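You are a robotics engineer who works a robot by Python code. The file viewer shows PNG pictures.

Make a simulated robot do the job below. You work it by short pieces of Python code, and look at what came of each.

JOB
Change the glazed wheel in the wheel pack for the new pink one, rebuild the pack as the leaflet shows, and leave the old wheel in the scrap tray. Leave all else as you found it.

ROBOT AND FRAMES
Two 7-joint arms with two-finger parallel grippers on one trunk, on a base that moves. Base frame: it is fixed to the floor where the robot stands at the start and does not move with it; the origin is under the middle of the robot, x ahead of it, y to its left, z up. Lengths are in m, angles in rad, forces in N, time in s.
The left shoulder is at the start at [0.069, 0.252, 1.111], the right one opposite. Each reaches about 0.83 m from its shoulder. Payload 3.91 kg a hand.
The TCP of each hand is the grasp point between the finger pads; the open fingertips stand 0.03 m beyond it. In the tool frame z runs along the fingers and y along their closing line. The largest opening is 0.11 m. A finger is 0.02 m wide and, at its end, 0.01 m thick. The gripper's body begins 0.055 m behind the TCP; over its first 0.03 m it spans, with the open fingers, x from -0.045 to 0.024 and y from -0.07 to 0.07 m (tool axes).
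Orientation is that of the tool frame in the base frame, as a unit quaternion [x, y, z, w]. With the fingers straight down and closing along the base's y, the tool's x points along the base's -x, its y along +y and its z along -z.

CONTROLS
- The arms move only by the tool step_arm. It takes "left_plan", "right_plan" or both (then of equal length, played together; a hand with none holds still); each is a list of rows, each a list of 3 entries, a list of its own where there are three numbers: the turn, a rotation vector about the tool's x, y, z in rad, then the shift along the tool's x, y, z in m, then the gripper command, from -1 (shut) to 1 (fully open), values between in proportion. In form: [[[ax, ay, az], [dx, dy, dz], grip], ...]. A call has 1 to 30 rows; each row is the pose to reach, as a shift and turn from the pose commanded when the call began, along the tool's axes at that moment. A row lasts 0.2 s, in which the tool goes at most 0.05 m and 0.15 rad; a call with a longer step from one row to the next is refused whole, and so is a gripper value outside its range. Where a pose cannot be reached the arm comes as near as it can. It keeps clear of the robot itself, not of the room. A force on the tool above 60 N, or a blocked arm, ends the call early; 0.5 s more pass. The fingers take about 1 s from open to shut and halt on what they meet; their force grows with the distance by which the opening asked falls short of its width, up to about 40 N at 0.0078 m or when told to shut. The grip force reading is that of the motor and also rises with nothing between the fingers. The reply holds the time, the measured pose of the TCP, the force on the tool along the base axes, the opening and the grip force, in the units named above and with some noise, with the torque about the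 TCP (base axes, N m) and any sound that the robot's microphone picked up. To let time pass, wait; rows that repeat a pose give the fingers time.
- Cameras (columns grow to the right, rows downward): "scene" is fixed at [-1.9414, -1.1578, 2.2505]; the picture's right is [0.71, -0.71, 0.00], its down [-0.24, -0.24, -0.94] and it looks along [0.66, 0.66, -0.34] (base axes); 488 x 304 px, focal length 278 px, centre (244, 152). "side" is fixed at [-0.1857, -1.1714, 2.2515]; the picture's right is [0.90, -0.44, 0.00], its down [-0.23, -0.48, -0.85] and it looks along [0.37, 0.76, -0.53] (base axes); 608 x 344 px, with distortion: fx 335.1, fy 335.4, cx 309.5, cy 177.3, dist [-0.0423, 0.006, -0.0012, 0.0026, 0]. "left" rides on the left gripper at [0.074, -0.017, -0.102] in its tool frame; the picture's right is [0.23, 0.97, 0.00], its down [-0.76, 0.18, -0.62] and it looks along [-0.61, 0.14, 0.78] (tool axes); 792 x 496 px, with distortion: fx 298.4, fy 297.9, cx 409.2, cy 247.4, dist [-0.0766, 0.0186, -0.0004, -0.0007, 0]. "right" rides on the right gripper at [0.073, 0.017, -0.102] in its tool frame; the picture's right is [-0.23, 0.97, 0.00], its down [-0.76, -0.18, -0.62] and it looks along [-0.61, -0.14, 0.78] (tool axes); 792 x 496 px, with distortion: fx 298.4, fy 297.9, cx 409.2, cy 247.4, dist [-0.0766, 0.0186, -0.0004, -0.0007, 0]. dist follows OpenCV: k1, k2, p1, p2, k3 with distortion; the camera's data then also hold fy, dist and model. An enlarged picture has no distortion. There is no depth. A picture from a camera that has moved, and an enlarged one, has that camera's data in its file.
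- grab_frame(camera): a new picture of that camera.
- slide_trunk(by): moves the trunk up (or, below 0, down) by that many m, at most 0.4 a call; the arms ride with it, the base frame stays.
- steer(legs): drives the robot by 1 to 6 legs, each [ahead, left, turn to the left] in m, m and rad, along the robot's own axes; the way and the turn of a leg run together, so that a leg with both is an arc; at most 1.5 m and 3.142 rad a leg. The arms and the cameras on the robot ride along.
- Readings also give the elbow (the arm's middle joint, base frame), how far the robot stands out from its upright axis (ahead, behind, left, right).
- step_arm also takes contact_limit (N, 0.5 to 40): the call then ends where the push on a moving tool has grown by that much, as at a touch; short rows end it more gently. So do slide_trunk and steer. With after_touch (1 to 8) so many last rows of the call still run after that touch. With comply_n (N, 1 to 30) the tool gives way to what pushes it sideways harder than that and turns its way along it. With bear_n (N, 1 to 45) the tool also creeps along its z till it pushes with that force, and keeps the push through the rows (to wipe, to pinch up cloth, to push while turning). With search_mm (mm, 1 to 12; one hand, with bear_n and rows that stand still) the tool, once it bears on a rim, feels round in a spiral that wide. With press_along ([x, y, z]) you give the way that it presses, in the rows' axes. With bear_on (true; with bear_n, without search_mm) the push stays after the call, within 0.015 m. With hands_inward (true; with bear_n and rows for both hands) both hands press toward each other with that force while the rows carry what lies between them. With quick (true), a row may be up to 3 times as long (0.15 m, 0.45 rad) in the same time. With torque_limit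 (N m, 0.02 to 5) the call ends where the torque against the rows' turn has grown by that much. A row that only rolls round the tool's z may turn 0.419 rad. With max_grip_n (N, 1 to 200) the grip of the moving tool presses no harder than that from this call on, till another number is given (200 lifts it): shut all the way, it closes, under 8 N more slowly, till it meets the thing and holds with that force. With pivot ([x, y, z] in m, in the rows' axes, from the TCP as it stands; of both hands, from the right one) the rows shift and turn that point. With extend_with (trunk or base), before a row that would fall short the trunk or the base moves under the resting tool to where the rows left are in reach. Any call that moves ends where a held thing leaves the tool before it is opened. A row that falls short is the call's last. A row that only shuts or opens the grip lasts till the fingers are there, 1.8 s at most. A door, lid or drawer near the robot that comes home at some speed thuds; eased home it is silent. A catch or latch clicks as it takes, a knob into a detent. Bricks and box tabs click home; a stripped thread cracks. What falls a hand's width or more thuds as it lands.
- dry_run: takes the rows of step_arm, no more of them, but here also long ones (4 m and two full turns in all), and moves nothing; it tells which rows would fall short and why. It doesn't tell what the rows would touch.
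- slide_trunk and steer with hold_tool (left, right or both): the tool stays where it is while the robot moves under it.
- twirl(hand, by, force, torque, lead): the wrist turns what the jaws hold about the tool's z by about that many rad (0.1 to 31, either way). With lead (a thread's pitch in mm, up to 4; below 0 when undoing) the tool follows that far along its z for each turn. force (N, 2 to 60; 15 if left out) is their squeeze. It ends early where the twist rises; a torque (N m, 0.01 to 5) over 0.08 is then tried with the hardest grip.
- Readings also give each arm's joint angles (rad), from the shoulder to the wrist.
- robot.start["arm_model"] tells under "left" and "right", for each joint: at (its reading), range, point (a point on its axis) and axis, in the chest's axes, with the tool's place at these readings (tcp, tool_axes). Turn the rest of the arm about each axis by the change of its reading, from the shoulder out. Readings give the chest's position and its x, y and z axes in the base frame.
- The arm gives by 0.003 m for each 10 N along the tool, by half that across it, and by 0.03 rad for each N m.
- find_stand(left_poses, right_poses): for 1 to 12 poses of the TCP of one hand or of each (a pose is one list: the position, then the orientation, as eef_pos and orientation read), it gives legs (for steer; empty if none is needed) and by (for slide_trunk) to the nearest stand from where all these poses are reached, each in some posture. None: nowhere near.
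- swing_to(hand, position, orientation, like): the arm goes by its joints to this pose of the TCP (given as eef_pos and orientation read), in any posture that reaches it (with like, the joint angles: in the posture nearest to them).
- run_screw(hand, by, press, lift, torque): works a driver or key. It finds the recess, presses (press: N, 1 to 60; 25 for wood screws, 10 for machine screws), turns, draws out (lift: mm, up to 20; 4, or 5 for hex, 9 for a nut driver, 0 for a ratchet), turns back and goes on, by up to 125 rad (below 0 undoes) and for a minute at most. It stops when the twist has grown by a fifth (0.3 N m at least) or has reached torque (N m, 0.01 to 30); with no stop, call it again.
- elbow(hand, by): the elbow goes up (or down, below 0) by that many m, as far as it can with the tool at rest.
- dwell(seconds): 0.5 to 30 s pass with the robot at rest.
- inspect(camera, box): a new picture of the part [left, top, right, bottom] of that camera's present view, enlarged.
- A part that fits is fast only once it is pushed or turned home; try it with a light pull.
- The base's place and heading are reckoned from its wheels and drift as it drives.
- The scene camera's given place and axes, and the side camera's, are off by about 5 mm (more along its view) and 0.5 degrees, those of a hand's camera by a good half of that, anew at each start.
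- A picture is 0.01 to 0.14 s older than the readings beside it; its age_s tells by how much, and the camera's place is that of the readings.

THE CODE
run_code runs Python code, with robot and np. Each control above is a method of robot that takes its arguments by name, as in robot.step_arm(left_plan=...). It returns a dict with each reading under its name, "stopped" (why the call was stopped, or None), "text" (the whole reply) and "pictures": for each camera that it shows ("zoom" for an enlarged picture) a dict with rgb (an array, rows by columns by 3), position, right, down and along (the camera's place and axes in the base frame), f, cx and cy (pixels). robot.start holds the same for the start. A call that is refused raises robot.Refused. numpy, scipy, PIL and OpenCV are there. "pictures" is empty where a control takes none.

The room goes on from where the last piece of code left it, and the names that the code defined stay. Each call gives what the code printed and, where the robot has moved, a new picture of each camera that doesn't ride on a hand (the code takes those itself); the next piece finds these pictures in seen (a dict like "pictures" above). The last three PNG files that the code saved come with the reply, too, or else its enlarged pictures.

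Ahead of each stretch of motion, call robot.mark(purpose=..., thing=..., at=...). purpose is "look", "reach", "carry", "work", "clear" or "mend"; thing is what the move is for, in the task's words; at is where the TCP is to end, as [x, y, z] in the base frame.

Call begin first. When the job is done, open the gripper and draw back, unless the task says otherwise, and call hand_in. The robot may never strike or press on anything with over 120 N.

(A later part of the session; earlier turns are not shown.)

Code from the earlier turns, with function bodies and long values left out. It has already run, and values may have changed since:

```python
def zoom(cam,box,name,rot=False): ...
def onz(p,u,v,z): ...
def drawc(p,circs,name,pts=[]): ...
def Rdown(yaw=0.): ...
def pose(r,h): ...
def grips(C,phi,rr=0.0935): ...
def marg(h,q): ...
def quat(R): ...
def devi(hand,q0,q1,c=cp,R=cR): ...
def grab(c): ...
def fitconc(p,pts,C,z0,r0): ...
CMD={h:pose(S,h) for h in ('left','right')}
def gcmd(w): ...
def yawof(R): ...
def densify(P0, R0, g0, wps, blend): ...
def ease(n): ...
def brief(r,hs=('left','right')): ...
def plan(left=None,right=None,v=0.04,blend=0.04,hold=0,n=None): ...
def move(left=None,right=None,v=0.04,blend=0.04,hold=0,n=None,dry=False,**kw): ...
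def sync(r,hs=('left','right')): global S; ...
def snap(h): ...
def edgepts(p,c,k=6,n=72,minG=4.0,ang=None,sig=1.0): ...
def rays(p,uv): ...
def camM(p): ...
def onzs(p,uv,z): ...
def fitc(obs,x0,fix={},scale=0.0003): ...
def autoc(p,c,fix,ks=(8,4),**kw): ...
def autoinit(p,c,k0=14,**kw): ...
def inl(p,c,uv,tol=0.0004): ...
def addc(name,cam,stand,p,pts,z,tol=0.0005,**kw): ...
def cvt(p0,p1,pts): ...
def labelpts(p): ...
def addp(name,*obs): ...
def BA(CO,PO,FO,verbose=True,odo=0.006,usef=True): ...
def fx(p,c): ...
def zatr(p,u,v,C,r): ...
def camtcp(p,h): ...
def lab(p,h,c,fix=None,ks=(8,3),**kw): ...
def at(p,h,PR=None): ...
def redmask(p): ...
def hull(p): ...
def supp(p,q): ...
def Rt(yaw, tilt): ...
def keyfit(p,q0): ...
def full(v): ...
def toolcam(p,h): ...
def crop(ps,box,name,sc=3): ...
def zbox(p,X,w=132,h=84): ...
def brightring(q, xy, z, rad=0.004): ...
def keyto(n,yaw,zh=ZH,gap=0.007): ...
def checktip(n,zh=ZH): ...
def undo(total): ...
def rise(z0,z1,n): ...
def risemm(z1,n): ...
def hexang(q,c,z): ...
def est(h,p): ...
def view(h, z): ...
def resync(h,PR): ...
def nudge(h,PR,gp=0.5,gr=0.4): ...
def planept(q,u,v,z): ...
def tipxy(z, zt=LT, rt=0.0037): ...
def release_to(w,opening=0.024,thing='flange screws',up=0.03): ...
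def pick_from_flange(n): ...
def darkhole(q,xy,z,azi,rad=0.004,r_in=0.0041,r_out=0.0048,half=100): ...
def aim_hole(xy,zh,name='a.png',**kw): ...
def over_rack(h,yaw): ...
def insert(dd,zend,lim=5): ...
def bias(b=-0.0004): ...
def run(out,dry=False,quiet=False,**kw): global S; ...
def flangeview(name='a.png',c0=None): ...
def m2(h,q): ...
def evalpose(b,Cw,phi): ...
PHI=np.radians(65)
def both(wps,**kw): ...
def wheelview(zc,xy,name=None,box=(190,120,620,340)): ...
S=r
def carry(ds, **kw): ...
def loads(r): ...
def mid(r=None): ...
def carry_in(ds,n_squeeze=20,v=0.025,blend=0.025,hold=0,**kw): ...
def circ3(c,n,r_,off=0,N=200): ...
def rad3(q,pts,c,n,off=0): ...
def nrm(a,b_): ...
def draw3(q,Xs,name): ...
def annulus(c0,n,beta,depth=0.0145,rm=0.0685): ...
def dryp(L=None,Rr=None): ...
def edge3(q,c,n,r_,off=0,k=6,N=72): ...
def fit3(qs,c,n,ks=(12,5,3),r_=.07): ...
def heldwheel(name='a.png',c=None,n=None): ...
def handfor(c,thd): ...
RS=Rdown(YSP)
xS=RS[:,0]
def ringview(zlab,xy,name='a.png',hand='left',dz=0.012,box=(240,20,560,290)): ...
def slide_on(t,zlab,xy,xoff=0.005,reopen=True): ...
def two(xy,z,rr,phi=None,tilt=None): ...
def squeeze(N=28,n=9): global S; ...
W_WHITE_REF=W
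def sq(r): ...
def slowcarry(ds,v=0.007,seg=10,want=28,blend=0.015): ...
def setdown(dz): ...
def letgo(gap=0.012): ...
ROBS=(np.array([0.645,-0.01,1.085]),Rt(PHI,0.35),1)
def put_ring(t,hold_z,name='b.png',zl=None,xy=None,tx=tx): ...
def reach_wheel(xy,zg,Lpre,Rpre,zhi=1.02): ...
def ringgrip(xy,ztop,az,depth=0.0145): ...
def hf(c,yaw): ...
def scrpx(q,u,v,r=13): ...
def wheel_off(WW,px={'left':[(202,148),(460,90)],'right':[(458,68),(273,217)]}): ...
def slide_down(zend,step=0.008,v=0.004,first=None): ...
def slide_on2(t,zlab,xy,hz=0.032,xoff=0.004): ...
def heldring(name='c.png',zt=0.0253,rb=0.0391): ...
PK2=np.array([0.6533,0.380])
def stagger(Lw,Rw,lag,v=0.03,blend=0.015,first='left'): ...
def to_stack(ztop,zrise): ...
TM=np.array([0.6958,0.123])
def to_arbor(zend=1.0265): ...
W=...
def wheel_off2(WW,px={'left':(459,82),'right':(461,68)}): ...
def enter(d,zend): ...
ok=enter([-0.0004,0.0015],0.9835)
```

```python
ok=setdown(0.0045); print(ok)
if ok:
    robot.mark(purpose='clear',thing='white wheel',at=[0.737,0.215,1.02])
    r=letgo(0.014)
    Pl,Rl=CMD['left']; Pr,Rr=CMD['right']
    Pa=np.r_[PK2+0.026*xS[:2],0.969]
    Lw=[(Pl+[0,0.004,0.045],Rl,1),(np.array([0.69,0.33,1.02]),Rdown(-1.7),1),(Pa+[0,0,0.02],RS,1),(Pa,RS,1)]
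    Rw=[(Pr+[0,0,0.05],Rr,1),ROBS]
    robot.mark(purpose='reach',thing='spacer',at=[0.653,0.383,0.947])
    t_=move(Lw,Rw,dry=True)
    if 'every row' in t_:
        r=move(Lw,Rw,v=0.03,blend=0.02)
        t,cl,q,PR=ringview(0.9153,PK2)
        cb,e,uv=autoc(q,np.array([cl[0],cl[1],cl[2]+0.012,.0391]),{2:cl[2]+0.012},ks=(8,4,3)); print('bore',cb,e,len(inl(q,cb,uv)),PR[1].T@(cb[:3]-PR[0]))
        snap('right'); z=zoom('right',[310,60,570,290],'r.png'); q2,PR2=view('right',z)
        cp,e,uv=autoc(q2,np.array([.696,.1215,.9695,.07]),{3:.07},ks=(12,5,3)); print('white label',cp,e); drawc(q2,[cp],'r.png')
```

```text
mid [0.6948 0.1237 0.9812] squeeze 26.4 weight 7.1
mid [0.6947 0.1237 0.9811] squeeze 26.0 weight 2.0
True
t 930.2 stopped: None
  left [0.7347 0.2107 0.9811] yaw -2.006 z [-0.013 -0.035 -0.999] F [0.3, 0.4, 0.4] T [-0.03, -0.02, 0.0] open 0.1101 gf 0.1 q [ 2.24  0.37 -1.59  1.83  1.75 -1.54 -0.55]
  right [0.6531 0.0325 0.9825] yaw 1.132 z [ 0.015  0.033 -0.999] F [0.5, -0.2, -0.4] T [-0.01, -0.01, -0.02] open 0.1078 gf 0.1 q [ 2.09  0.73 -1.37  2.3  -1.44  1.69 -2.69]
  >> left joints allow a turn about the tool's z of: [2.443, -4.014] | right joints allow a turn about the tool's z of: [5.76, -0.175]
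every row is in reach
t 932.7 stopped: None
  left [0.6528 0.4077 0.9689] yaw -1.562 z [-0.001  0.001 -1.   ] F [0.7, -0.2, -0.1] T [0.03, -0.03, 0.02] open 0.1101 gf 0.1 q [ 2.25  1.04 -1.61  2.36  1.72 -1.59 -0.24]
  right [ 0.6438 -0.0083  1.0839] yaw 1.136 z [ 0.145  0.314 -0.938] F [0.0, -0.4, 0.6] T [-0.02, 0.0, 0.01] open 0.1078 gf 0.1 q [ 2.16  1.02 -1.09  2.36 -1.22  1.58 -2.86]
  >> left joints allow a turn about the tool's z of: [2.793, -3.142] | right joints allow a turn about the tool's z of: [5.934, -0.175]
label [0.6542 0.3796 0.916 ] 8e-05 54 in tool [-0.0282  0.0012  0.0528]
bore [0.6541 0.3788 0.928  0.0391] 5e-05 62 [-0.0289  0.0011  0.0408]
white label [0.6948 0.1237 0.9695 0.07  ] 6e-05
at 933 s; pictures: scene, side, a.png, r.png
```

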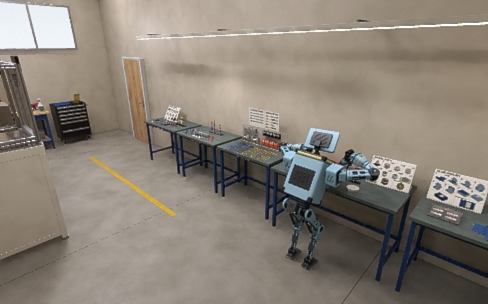

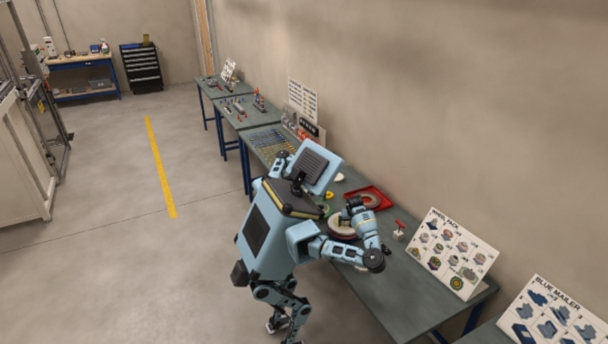

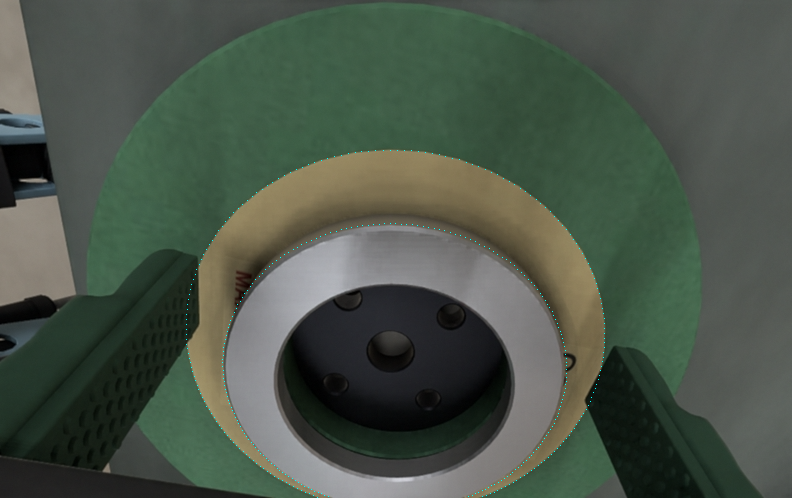

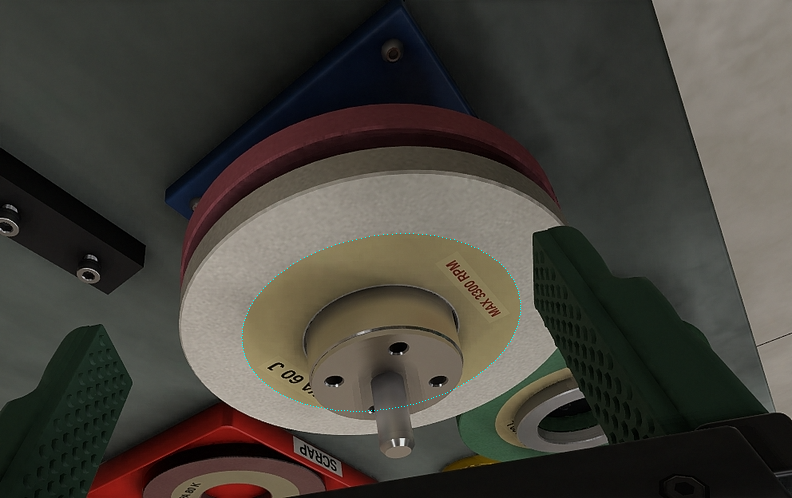

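```python
o=slide_on2(t,0.916,(0.654,0.379),hz=0.033,xoff=0.003)
if o is not None and not S['stopped']:
    t,cl,q,PR=o
    cb,e,uv=autoc(q,np.array([cl[0],cl[1],cl[2]+0.012,.0391]),{2:cl[2]+0.012},ks=(8,4,3)); tb=PR[1].T@(cb[:3]-PR[0]); print('bore',cb,e,len(inl(q,cb,uv)),tb)
    if -0.007<tb[0]<0:
        P,R=CMD['left']
        r=move([(P,R,-1)],n=1,hold=1,max_grip_n=200)
        robot.mark(purpose='carry',thing='spacer',at=[0.695,0.128,1.002])
        r=move([(P+[0,0,0.012],R,-1)],v=0.008,hold=1)
        hb=heldring(zt=tb[2])
```

```text
t 934.3 stopped: None
  left [0.6542 0.4061 0.9494] yaw -1.562 z [-0.001  0.001 -1.   ] F [-0.2, -0.1, -0.1] T [-0.02, -0.02, -0.01] open 0.1101 gf 0.0 q [ 2.22  1.03 -1.65  2.36  1.66 -1.55 -0.23]
  >> left joints allow a turn about the tool's z of: [2.793, -3.142]
label [0.6537 0.3798 0.9153] 9e-05 42 in tool [-0.0262 -0.0008  0.0335]
t 936.7 stopped: None
  left [0.6544 0.3819 0.9491] yaw -1.562 z [-0.001  0.001 -1.   ] F [0.1, 1.3, 1.4] T [0.0, 0.1, -0.02] open 0.1101 gf 0.0 q [ 2.21  0.95 -1.64  2.35  1.66 -1.54 -0.16]
  >> left joints allow a turn about the tool's z of: [2.793, -3.142]
label [0.6541 0.3801 0.9147] 7e-05 54 in tool [-0.0026  0.0002  0.0344]
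bore [0.6535 0.3778 0.9267 0.0385] 0.00015 40 [-0.0048 -0.0005  0.0224]
t 937.5 stopped: None
  left [0.6544 0.3818 0.949 ] yaw -1.562 z [ 0.001  0.001 -1.   ] F [0.5, -0.3, -0.4] T [0.01, -0.03, 0.01] open 0.1094 gf 38.2 q [ 2.21  0.95 -1.64  2.35  1.66 -1.54 -0.16]
  >> left joints allow a turn about the tool's z of: [2.793, -3.142]
t 938.3 stopped: None
  left [0.655  0.3807 0.961 ] yaw -1.562 z [-0.001  0.001 -1.   ] F [0.6, 0.2, -2.0] T [0.0, 0.0, -0.01] open 0.1094 gf 38.0 q [ 2.22  0.94 -1.62  2.35  1.69 -1.56 -0.16]
  >> left joints allow a turn about the tool's z of: [2.793, -3.142]
bore in tool [-0.0058 -0.0007  0.0221  0.0391] 4e-05 67
at 938 s; pictures: scene, side, a.png, b.png, c.png
```

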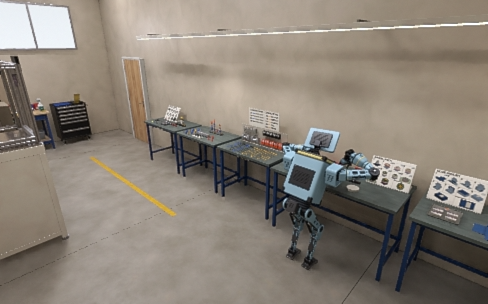

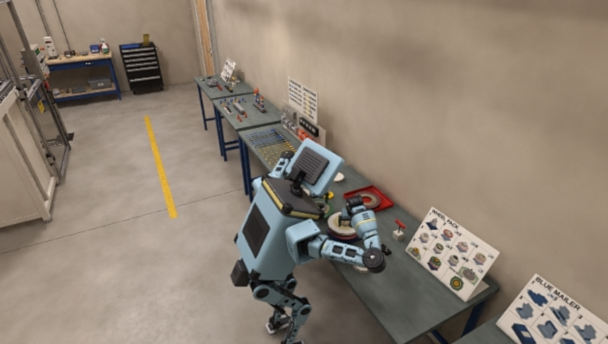

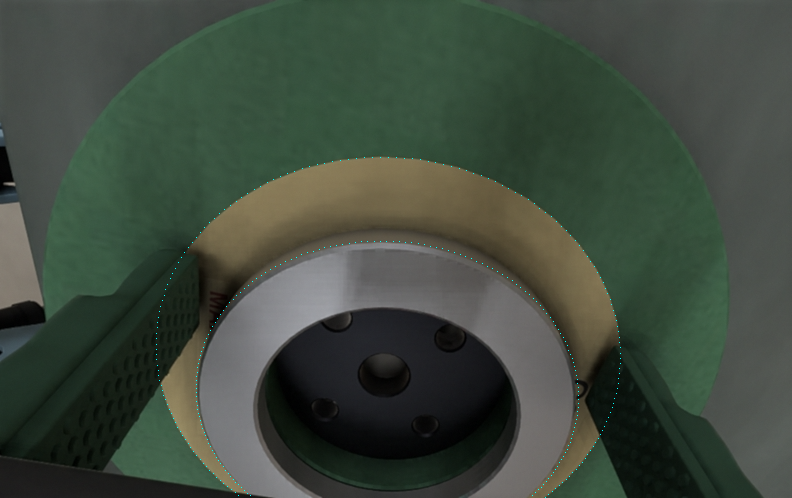

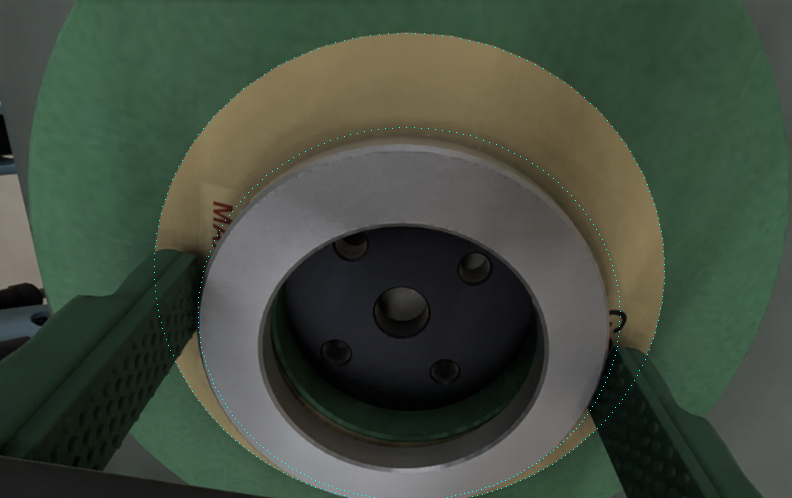

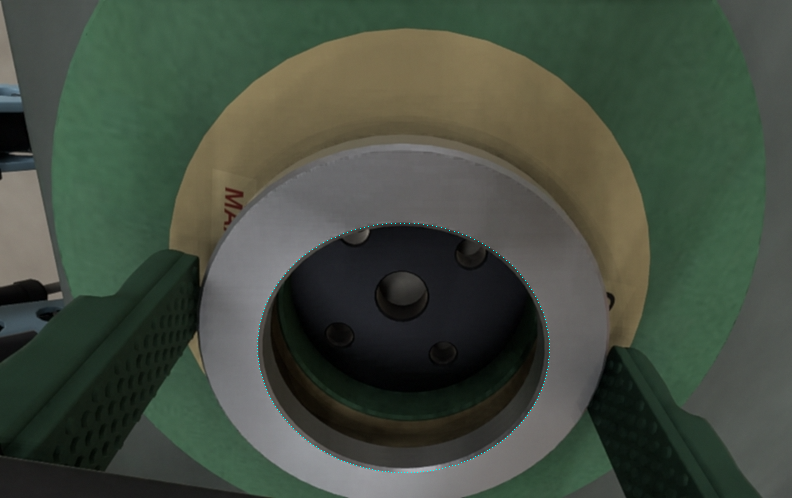

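```python
P,R=CMD['left']; T=np.r_[np.array([0.6943,0.1243])-(R@hb[:3])[:2],1.035]
Lw=[(np.r_[P[:2]+[0.003,-0.02],1.06],R,-1),(np.r_[T[:2]+[-0.012,0.10],1.084],R,-1),(np.r_[T[:2],1.084],R,-1),(T,R,-1)]
t_=move(Lw,dry=True)
if 'every row' in t_:
    r=move(Lw,v=0.028,blend=0.015,hold=1)
    t,cl,q,PR=ringview(0.9695,(0.6945,0.1243))
    print('offset label-bore in tool',t[:2]-hb[:2])
```

```text
every row is in reach
t 942.0 stopped: None
  left [0.6966 0.1302 1.0336] yaw -1.562 z [ 0.001  0.001 -1.   ] F [0.9, -0.3, -1.7] T [-0.01, 0.01, 0.0] open 0.1094 gf 38.0 q [ 2.39  0.12 -1.58  1.71  1.89 -1.56  0.03]
  >> left joints allow a turn about the tool's z of: [2.967, -3.316]
label [0.6945 0.1254 0.9688] 4e-05 37 in tool [-0.0054 -0.0018  0.0656]
offset label-bore in tool [ 0.0004 -0.0012]
at 942 s; pictures: scene, side, a.png
```

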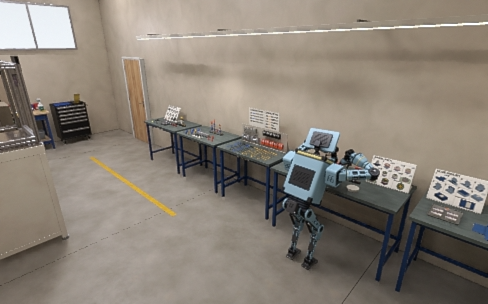

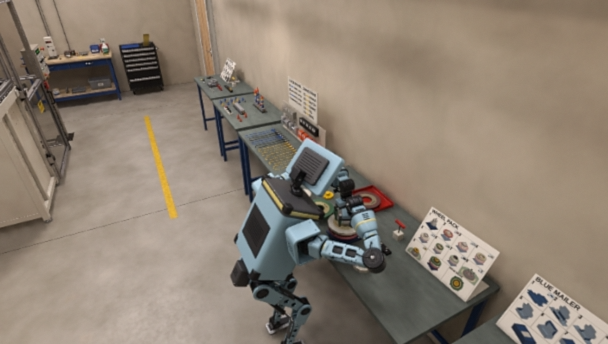

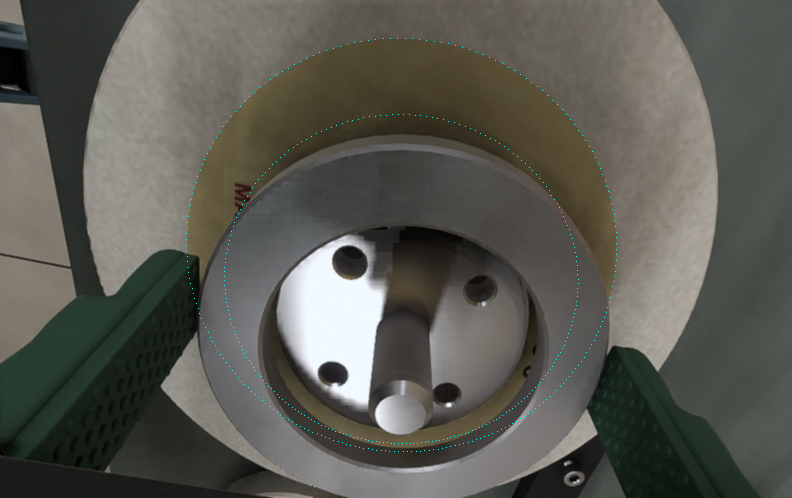

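```python
AH=np.array([onz(q,u,v,0.9955) for u,v in [(350,262.5),(480.5,290.5),(447,393),(333,374)]]); ca=AH.mean(0)
print(ca,[(round(np.degrees(np.arctan2(*(a-ca)[1::-1]))%90,1),round(np.linalg.norm(a-ca),4)) for a in AH])
P,R=CMD['left']; d=R@np.array([t[0]-hb[0],t[1]-hb[1]+0.0002,0]); hz=hb[2]+0.012
r=move([(P+d+[0,0,-0.002],R,-1),(P+d+[0,0,-(t[2]-hz)+0.0005],R,-1)],v=0.005,blend=0.001,contact_limit=5,hold=1)
t,cl,q,PR=ringview(0.9695,(0.6945,0.125))
print(hz)
```

```text
[0.695  0.1261 0.9955] [(np.float64(46.3), np.float64(0.0259)), (np.float64(45.8), np.float64(0.0258)), (np.float64(46.9), np.float64(0.0256)), (np.float64(46.4), np.float64(0.0261))]
t 944.0 stopped: None
  left [0.696  0.131  1.0039] yaw -1.561 z [ 0.001  0.001 -1.   ] F [0.8, -2.4, -1.2] T [-0.05, -0.05, 0.02] open 0.1094 gf 37.7 q [ 2.34  0.13 -1.61  1.75  1.83 -1.52  0.05]
  >> left joints allow a turn about the tool's z of: [2.967, -3.316]
label [0.6946 0.1252 0.969 ] 9e-05 50 in tool [-0.0064 -0.0008  0.0347]
0.034087317612835136
at 944 s; pictures: scene, side, a.png
```

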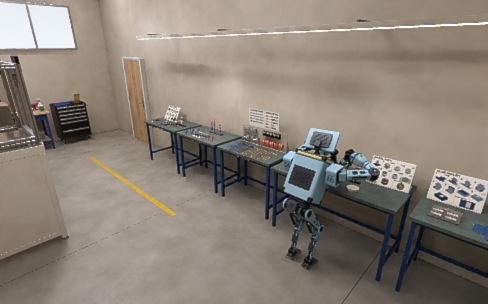

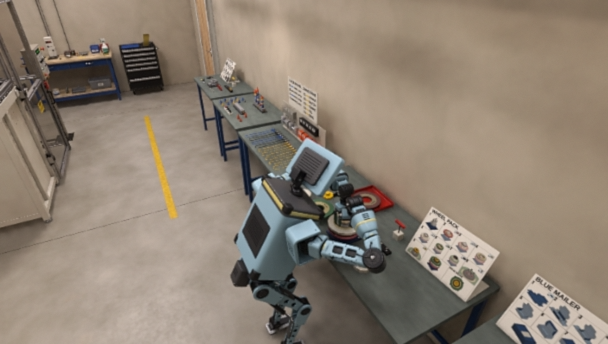

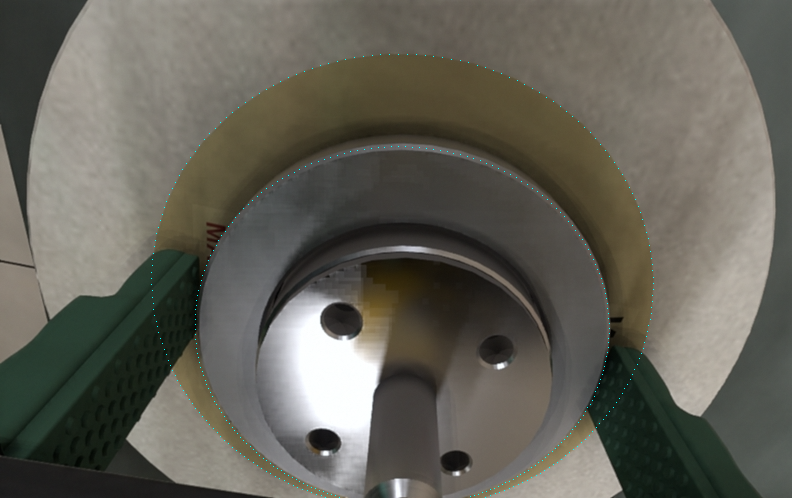

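```python
P,R=CMD['left']; P1=P+[0,-0.0003,-0.0007]
r=move([(P1,R,-1)],n=1,quiet=True)
robot.mark(purpose='clear',thing='spacer',at=(P1+R@np.array([0.02,0,-0.04])).tolist())
r=move([(P1,R,1)],n=1,hold=1,quiet=True)
r=move([(P1+R@np.array([0.017,0,-0.001]),R,1)],v=0.005)
t,cl,q,PR=ringview(0.9695,(0.6945,0.125),'b.png')
PK2=np.array([0.6545,0.3796])
out=to_stack(0.9153-0.001,1.05)
robot.mark(purpose='reach',thing='green wheel',at=two(PK2,0.9243,0.101)[0][0].tolist())
t_=run(out,dry=True)
if 'every row' in t_:
    r=run(out); W=wheelview(0.9153,PK2)
```

```text
t 946.4 stopped: None
  left [0.6934 0.15   1.0044] yaw -1.559 z [ 0.001 -0.001 -1.   ] F [1.1, 0.8, 0.0] T [-0.02, 0.0, -0.04] open 0.11 gf 0.1 q [ 2.36  0.18 -1.62  1.81  1.84 -1.5   0.05]
  >> left joints allow a turn about the tool's z of: [2.967, -3.316]
label [0.6939 0.1256 0.9692] 9e-05 41 in tool [-0.0241  0.0005  0.0352]
rows 19 min TCP distance 0.179
every row is in reach
t 950.8 stopped: None
  left [0.6965 0.4722 0.9255] yaw -2.007 z [-0.01  -0.033 -0.999] F [-0.1, 1.0, -0.8] T [0.0, 0.01, -0.01] open 0.11 gf 0.0 q [ 2.11  1.18 -1.63  2.19  1.6  -1.52 -1.  ]
  right [0.6098 0.289  0.9237] yaw 1.132 z [ 0.015  0.033 -0.999] F [-0.8, -0.1, -0.2] T [0.0, 0.0, -0.01] open 0.1078 gf 0.1 q [ 2.16 -0.1  -1.65  1.83 -1.53  1.44 -2.35]
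  >> left joints allow a turn about the tool's z of: [1.92, -4.014] | right joints allow a turn about the tool's z of: [5.411, -0.524]
left label [0.6545 0.38   0.9156] 4e-05 17 in tool [-0.1016  0.0005  0.0131]
right label [0.6559 0.379  0.9149] 8e-05 19 in tool [-0.1006 -0.003   0.0123]
at 951 s; pictures: scene, side, b.png, left.png, right.png
```

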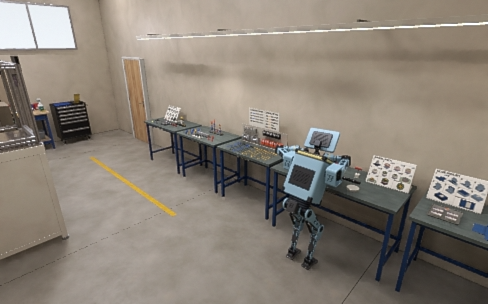

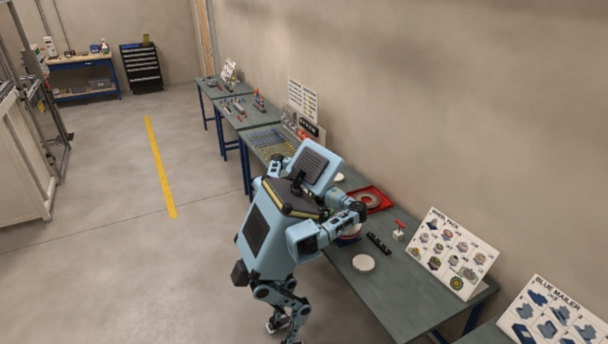

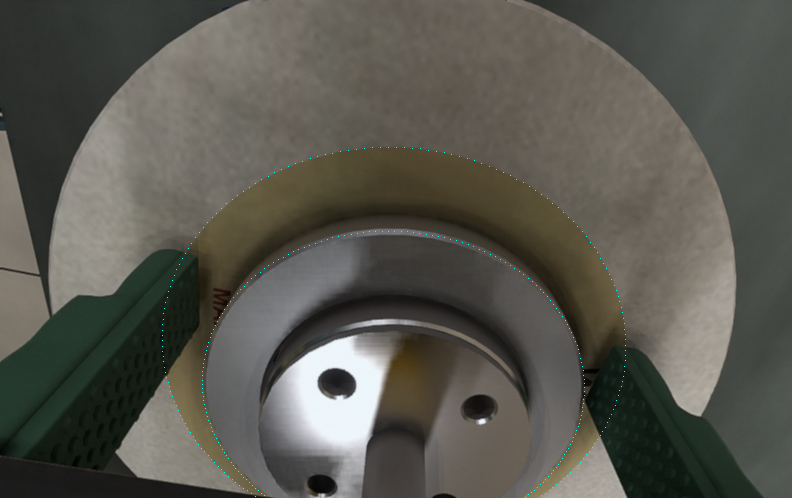

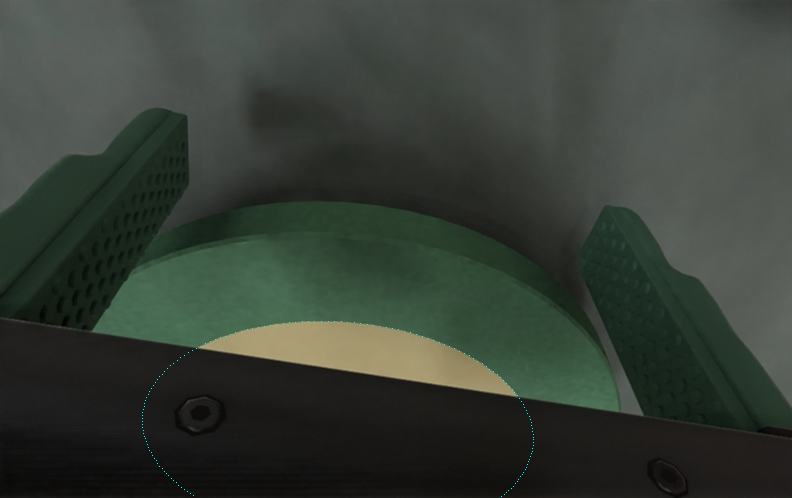

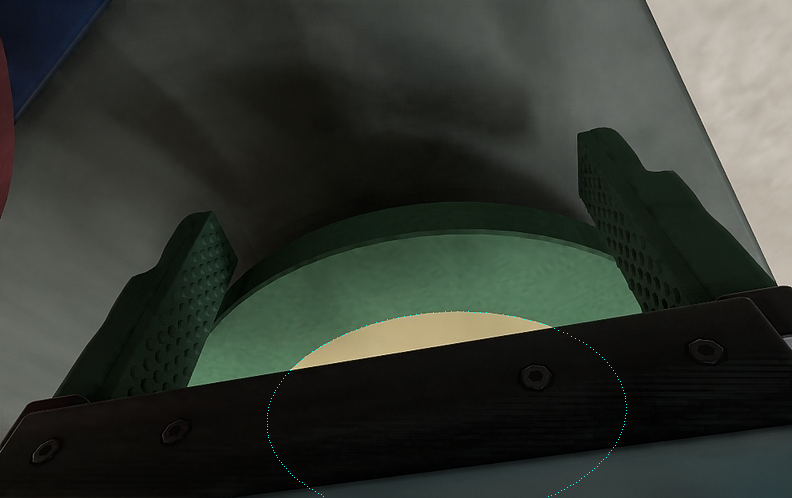

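```python
o=np.array([np.cos(PHI),np.sin(PHI),0]); Pr,Rr=CMD['right']; Pl,Rl=CMD['left']
r=move([(Pl-0.004*o+Rl[:,1]*0.0008+[0,0,-0.0003],Rl,1)],[(Pr+0.003*o-Rr[:,1]*0.0025+[0,0,0.0005],Rr,1)],v=0.003,quiet=True); loads(r)
r=squeeze()
W=wheelview(0.9153,PK2)
```

```text
squeeze 0.1 net [-0.7 -1.4 -0.1] middle [0.6552 0.3795 0.9251] dz(l-r) 0.0003
t 953.4 stopped: None
  left [0.6951 0.4643 0.9258] yaw -2.003 z [-0.001 -0.006 -1.   ] F [10.2, 24.7, 1.3] T [0.52, -0.23, -0.17] open 0.11 gf 0.0 q [ 2.11  1.15 -1.63  2.22  1.58 -1.54 -0.94]
  right [0.6163 0.2937 0.9261] yaw 1.133 z [ 0.004  0.005 -1.   ] F [-12.1, -26.1, 4.0] T [-0.53, 0.3, 0.0] open 0.1081 gf 1.5 q [ 2.16 -0.13 -1.65  1.77 -1.5   1.46 -2.39]
  >> left joints allow a turn about the tool's z of: [1.92, -3.84] | right joints allow a turn about the tool's z of: [5.411, -0.524]
squeeze 27.7 net [-1.9 -1.4  5.3] middle [0.6557 0.379  0.926 ] dz(l-r) -0.0003
left label [0.6552 0.381  0.9151] 5e-05 21 in tool [-0.0922 -0.0002  0.011 ]
right label [0.6553 0.3786 0.9174] 6e-05 18 in tool [-0.0934  0.0002  0.0088]
at 953 s; pictures: scene, side, left.png, right.png
```

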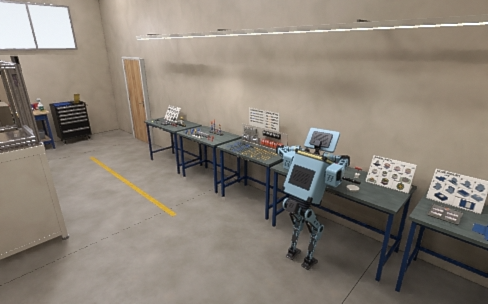

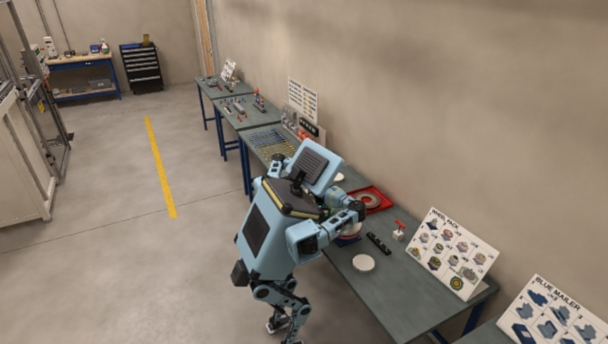

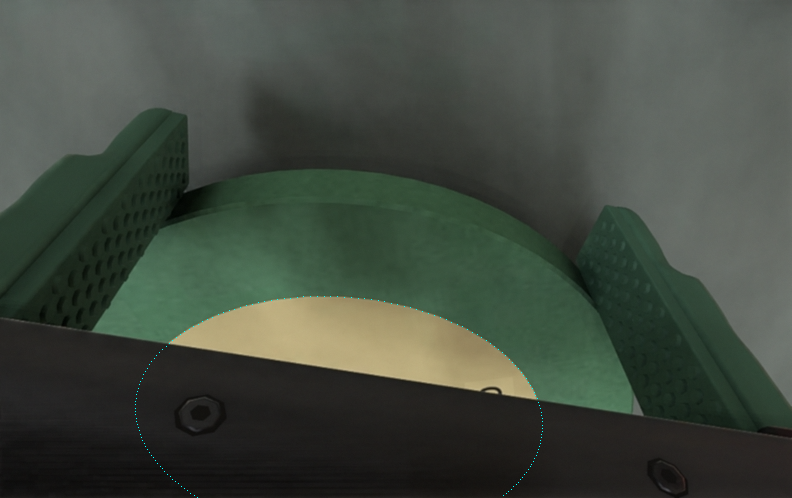

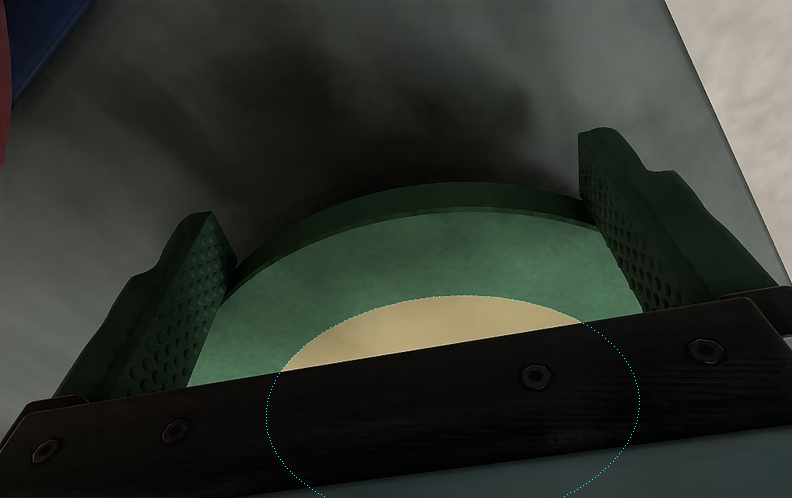

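```python
TM=np.array([0.695,0.1238])
robot.mark(purpose='carry',thing='green wheel',at=[TM[0],TM[1],1.008])
ok=slowcarry([[0,0,0.014]],v=0.004,seg=14)
def to_arbor(zend=1.0265):
    m=mid(); m[2]=(CMD['left'][0][2]+CMD['right'][0][2])/2-0.0015; D=np.r_[TM-m[:2],0]; up=1.083-m[2]
    return slowcarry([D*0.02+[0,0,up*0.62],D*0.30+[0,0,up],D+[0,0,up],D+[0,0,zend-m[2]+0.004]],v=0.009,seg=14,blend=0.012)
if ok:
    ok=to_arbor(); print(ok)
    if ok:
        W=wheelview(mid()[2]-0.0105,TM)
        for h in ('left','right'):
            q=W[h][1]; c,e,uv=autoc(q,np.array([.695,.124,.9695,.1]),{2:.9695,3:.1},ks=(7,3)); print(h,'white rim',c,e,len(inl(q,c,uv))); drawc(q,[c],h+'.png')
```

```text
every row is in reach
mid [0.6555 0.3803 0.9356] squeeze 28.2 weight 10.1 dz 0.0019 T -0.23 -0.05 [] None
every row is in reach
mid [0.6587 0.3517 1.0421] squeeze 28.0 weight 9.6 dz 0.0010 T -0.07 0.02 [] None
mid [0.6779 0.2412 1.08  ] squeeze 30.7 weight 9.6 dz 0.0009 T -0.05 0.09 [] None
mid [0.6964 0.1239 1.0733] squeeze 27.3 weight 9.3 dz 0.0006 T -0.1 0.1 [] None
mid [0.6956 0.1227 1.0265] squeeze 26.3 weight 9.5 dz 0.0011 T -0.11 0.03 [] None
True
left label [0.6965 0.1249 1.0168] 6e-05 22 in tool [-0.0919 -0.0002  0.0105]
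right label [0.6967 0.1227 1.0186] 3e-05 20 in tool [-0.0931  0.0001  0.0085]
left white rim [0.6944 0.1249 0.9695 0.1   ] 9e-05 19
right white rim [0.6972 0.1237 0.9695 0.1   ] 0.00037 10
at 966 s; pictures: scene, side, left.png, right.png
```

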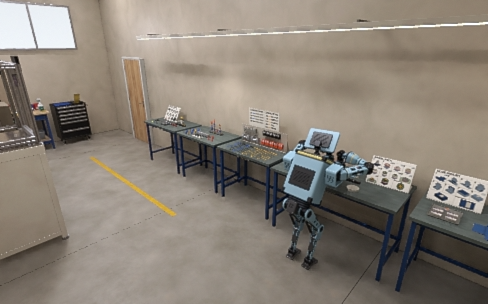

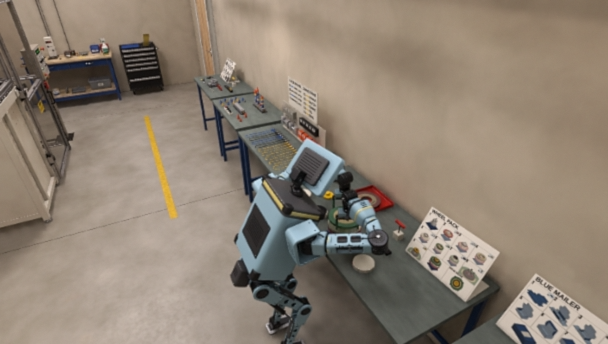

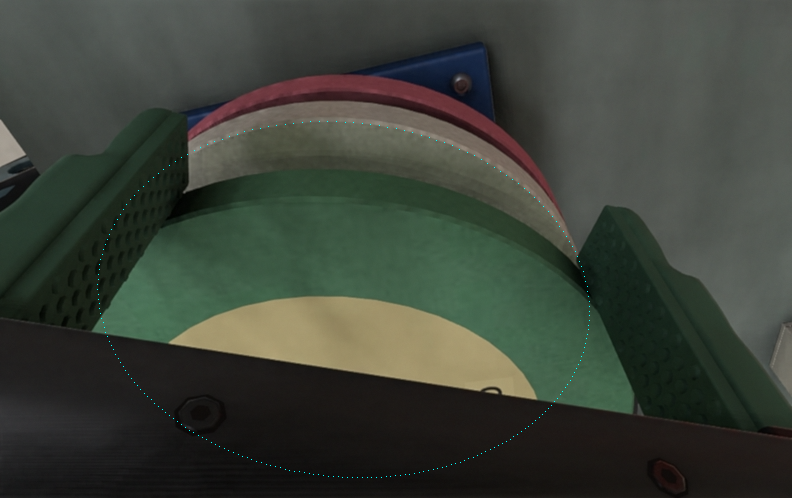

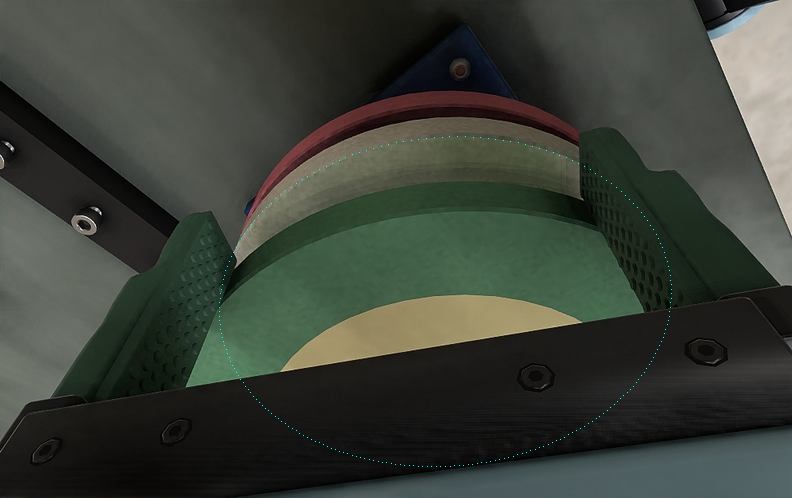

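```python
o_now=wheel_off2(W,{'left':(461,83),'right':(460,68)})
d=np.array([-0.0005,-0.0003])-o_now; print(d)
if np.linalg.norm(d)<0.003: ok=enter(d,1.0115)
```

```text
left [461.4  83.3 332. ] [0.7598 0.1943 0.877 ]
right [459.3  68.1 381. ] [0.6315 0.0546 0.877 ]
screws [0.6957 0.1244] tcp [0.6961 0.1233] tcp-screws [ 0.0004 -0.0011]
[-0.0009  0.0008]
squeeze 27.0 net [-0.6  0.8 -9.4] middle [0.6953 0.1236 1.0246] dz(l-r) 0.0009
squeeze 27.3 net [-0.3 -0.1 -9.6] middle [0.6951 0.1251 1.0214] dz(l-r) 0.0000
squeeze 25.8 net [-0.3  0.3 -9.2] middle [0.6947 0.1238 1.0192] dz(l-r) -0.0003
squeeze 27.3 net [ 0.2 -3.5 -8.4] middle [0.6956 0.1243 1.016 ] dz(l-r) -0.0007
squeeze 27.3 net [-0.1 -1.6 -9.5] middle [0.6954 0.1236 1.0117] dz(l-r) -0.0017
at 969 s; pictures: scene, side
```

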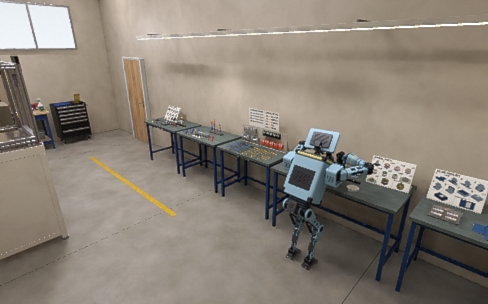

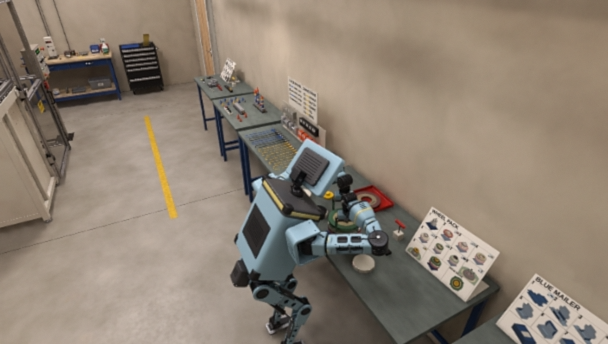

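```python
ok=setdown(0.0045); print(ok)
if ok:
    robot.mark(purpose='clear',thing='green wheel',at=[0.737,0.215,1.05])
    r=letgo(0.014)
    Pl,Rl=CMD['left']; Pr,Rr=CMD['right']
    Pa=np.r_[PK2+0.026*xS[:2],0.9425]
    Lw=[(Pl+[0,0.006,0.04],Rl,1),(np.array([0.69,0.33,1.04]),Rdown(-1.7),1),(Pa+[0,0,0.03],RS,1),(Pa,RS,1)]
    Rw=[(Pr+[0,0,0.045],Rr,1),ROBS]
    robot.mark(purpose='reach',thing='flange',at=[0.654,0.380,0.92])
    t_=move(Lw,Rw,dry=True)
    if 'every row' in t_:
        r=move(Lw,Rw,v=0.03,blend=0.02)
        snap('left'); z=zoom('left',[240,20,560,290],'a.png'); q,PR=view('left',z)
        cf,e,uv=autoc(q,np.array([*PK2,0.899,.055]),{3:.055},ks=(12,5,3)); print('flange',cf,e,len(inl(q,cf,uv)),PR[1].T@(cf[:3]-PR[0])); drawc(q,[cf],'a.png')
        snap('right'); z=zoom('right',[310,60,570,300],'r.png'); q2,PR2=view('right',z)
        cp,e,uv=autoc(q2,np.array([.695,.1235,.9975,.07]),{3:.07},ks=(12,5,3)); print('green label',cp,e); drawc(q2,[cp],'r.png')
```

```text
mid [0.6959 0.1243 1.0069] squeeze 26.6 weight 5.0
mid [0.6959 0.1244 1.0069] squeeze 28.3 weight 2.9
mid [0.6959 0.1244 1.0069] squeeze 26.9 weight 0.3
True
t 973.4 stopped: None
  left [0.7349 0.2141 1.007 ] yaw -2.006 z [-0.013 -0.032 -0.999] F [-1.4, 0.3, -0.4] T [-0.01, -0.01, 0.0] open 0.11 gf 0.0 q [ 2.3   0.37 -1.57  1.82  1.81 -1.57 -0.56]
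  right [0.653  0.0347 1.0077] yaw 1.134 z [ 0.017  0.032 -0.999] F [0.2, 0.0, -0.1] T [0.01, 0.0, 0.01] open 0.1078 gf 0.1 q [ 2.17  0.72 -1.37  2.28 -1.36  1.69 -2.69]
  >> left joints allow a turn about the tool's z of: [2.443, -4.014] | right joints allow a turn about the tool's z of: [5.76, -0.349]
every row is in reach
t 976.2 stopped: None
  left [0.6522 0.4053 0.9439] yaw -1.561 z [ 0.001 -0.001 -1.   ] F [-0.4, 0.5, 0.1] T [0.01, -0.01, -0.03] open 0.11 gf 0.1 q [ 2.21  1.03 -1.66  2.37  1.64 -1.54 -0.22]
  right [ 0.6448 -0.012   1.0846] yaw 1.134 z [ 0.146  0.31  -0.94 ] F [0.6, 0.5, 0.0] T [0.01, -0.01, 0.0] open 0.1078 gf 0.1 q [ 2.18  1.03 -1.12  2.36 -1.22  1.57 -2.87]
  >> left joints allow a turn about the tool's z of: [2.793, -3.142] | right joints allow a turn about the tool's z of: [5.934, -0.175]
flange [0.6515 0.379  0.8985 0.055 ] 6e-05 65 [-0.0267 -0.0013  0.0459]
green label [0.6954 0.1218 0.9983 0.07  ] 0.00017
at 976 s; pictures: scene, side, a.png, r.png
```

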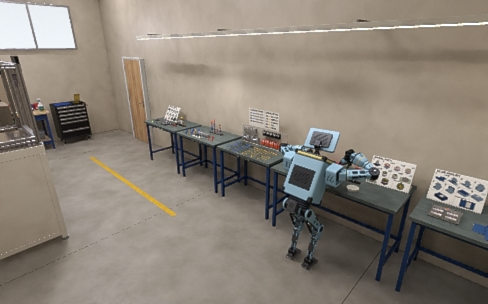

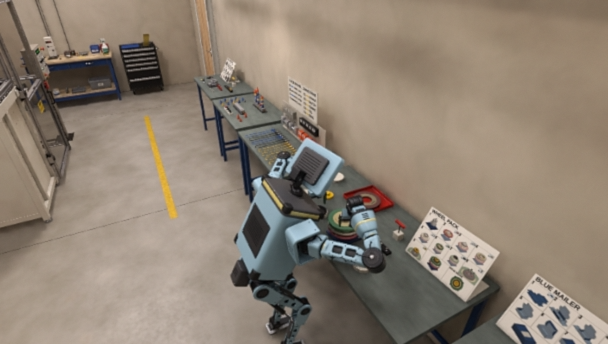

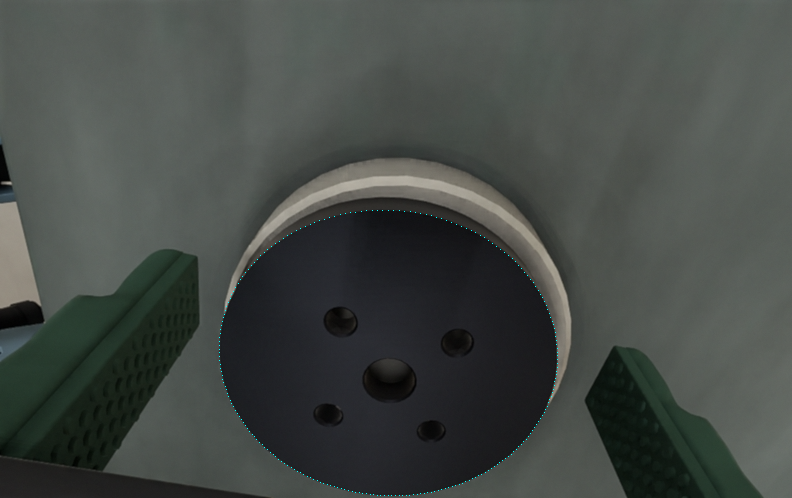

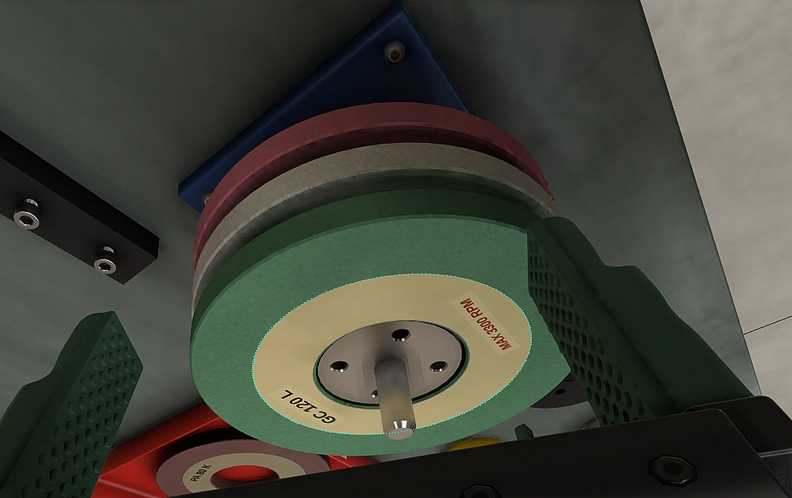

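```python
FH=np.array([onz(q,u,v,cf[2]) for u,v in [(340.5,321.5),(457.5,342.5),(431,430.5),(328,414.5)]]); ca=FH.mean(0)
print(ca,[(round(np.degrees(np.arctan2(*(a-ca)[1::-1]))%90,1),round(np.linalg.norm(a-ca),4)) for a in FH])
def flangeview(xy,z,name='a.png'):
    snap('left'); zz=zoom('left',[240,20,560,290],name); q,PR=view('left',zz)
    cf,e,uv=autoc(q,np.array([*xy,z,.055]),{3:.055},ks=(8,5,3)); t=PR[1].T@(cf[:3]-PR[0]); print('flange',cf,e,len(inl(q,cf,uv)),'in tool',t); drawc(q,[cf],name); return t,cf,q,PR
t=PR[1].T@(cf[:3]-PR[0]); P,R=CMD['left']; P1=P+R@np.array([t[0]+0.026,t[1]+0.0004,0]); dz=t[2]-0.0207
r=run(plan([(P1+[0,0,-0.004],R,1),(P1+[0,0,-dz],R,1)],v=0.006,blend=0.002),contact_limit=5)
t,cf,q,PR=flangeview(cf[:2],0.8985)
```

```text
[0.6516 0.3793 0.8985] [(np.float64(47.2), np.float64(0.026)), (np.float64(47.1), np.float64(0.0261)), (np.float64(47.2), np.float64(0.026)), (np.float64(47.2), np.float64(0.0261))]
t 977.8 stopped: None
  left [0.6542 0.4045 0.9181] yaw -1.561 z [ 0.001 -0.001 -1.   ] F [0.0, 0.3, 0.4] T [0.01, 0.01, 0.01] open 0.11 gf 0.1 q [ 2.15  1.02 -1.7   2.37  1.56 -1.5  -0.22]
  >> left joints allow a turn about the tool's z of: [2.793, -3.142]
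flange [0.6518 0.3791 0.8993 0.055 ] 5e-05 48 in tool [-0.0257 -0.0019  0.0193]
at 978 s; pictures: scene, side, a.png
```

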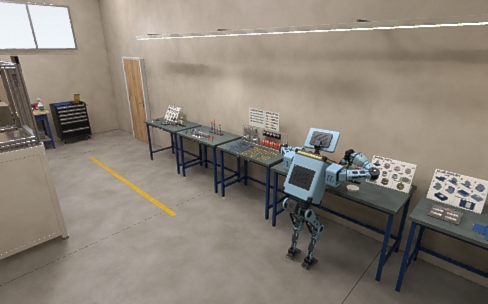

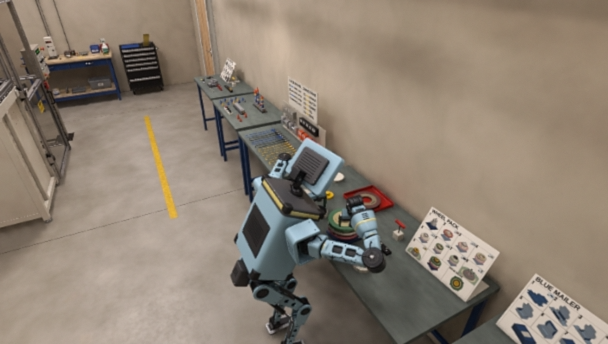

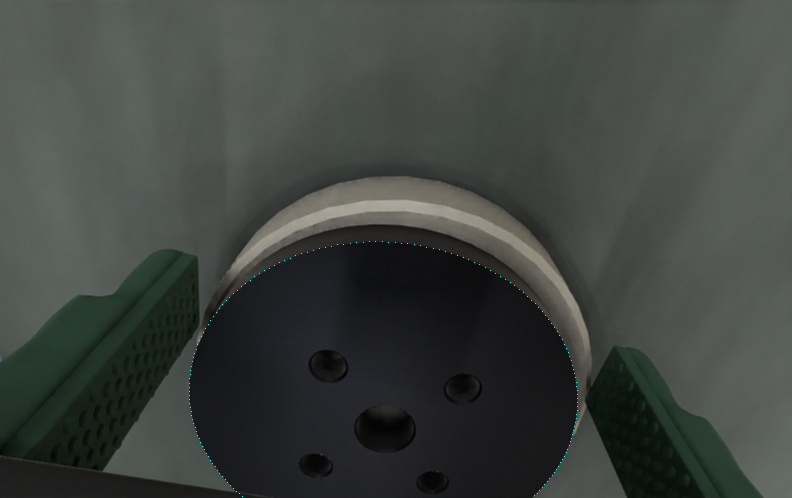

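```python
P,R=CMD['left']
r=move([(P+R@np.array([0.2*t[0],t[1]+0.0007,t[2]-0.0203]),R,1),(P+R@np.array([t[0]-0.0003,t[1]+0.0007,t[2]-0.0203]),R,1)],v=0.003,blend=0.001,contact_limit=7)
t,cf,q,PR=flangeview(cf[:2],0.899)
```

```text
t 980.4 stopped: None
  left [0.6525 0.3775 0.9195] yaw -1.561 z [ 0.001  0.001 -1.   ] F [0.0, -0.6, 0.4] T [-0.02, 0.0, 0.0] open 0.11 gf 0.0 q [ 2.18  0.93 -1.71  2.36  1.58 -1.48 -0.13]
  >> left joints allow a turn about the tool's z of: [2.793, -3.142]
flange [0.6513 0.3793 0.8989 0.055 ] 5e-05 59 in tool [ 0.0012 -0.0007  0.0204]
at 980 s; pictures: scene, side, a.png
```

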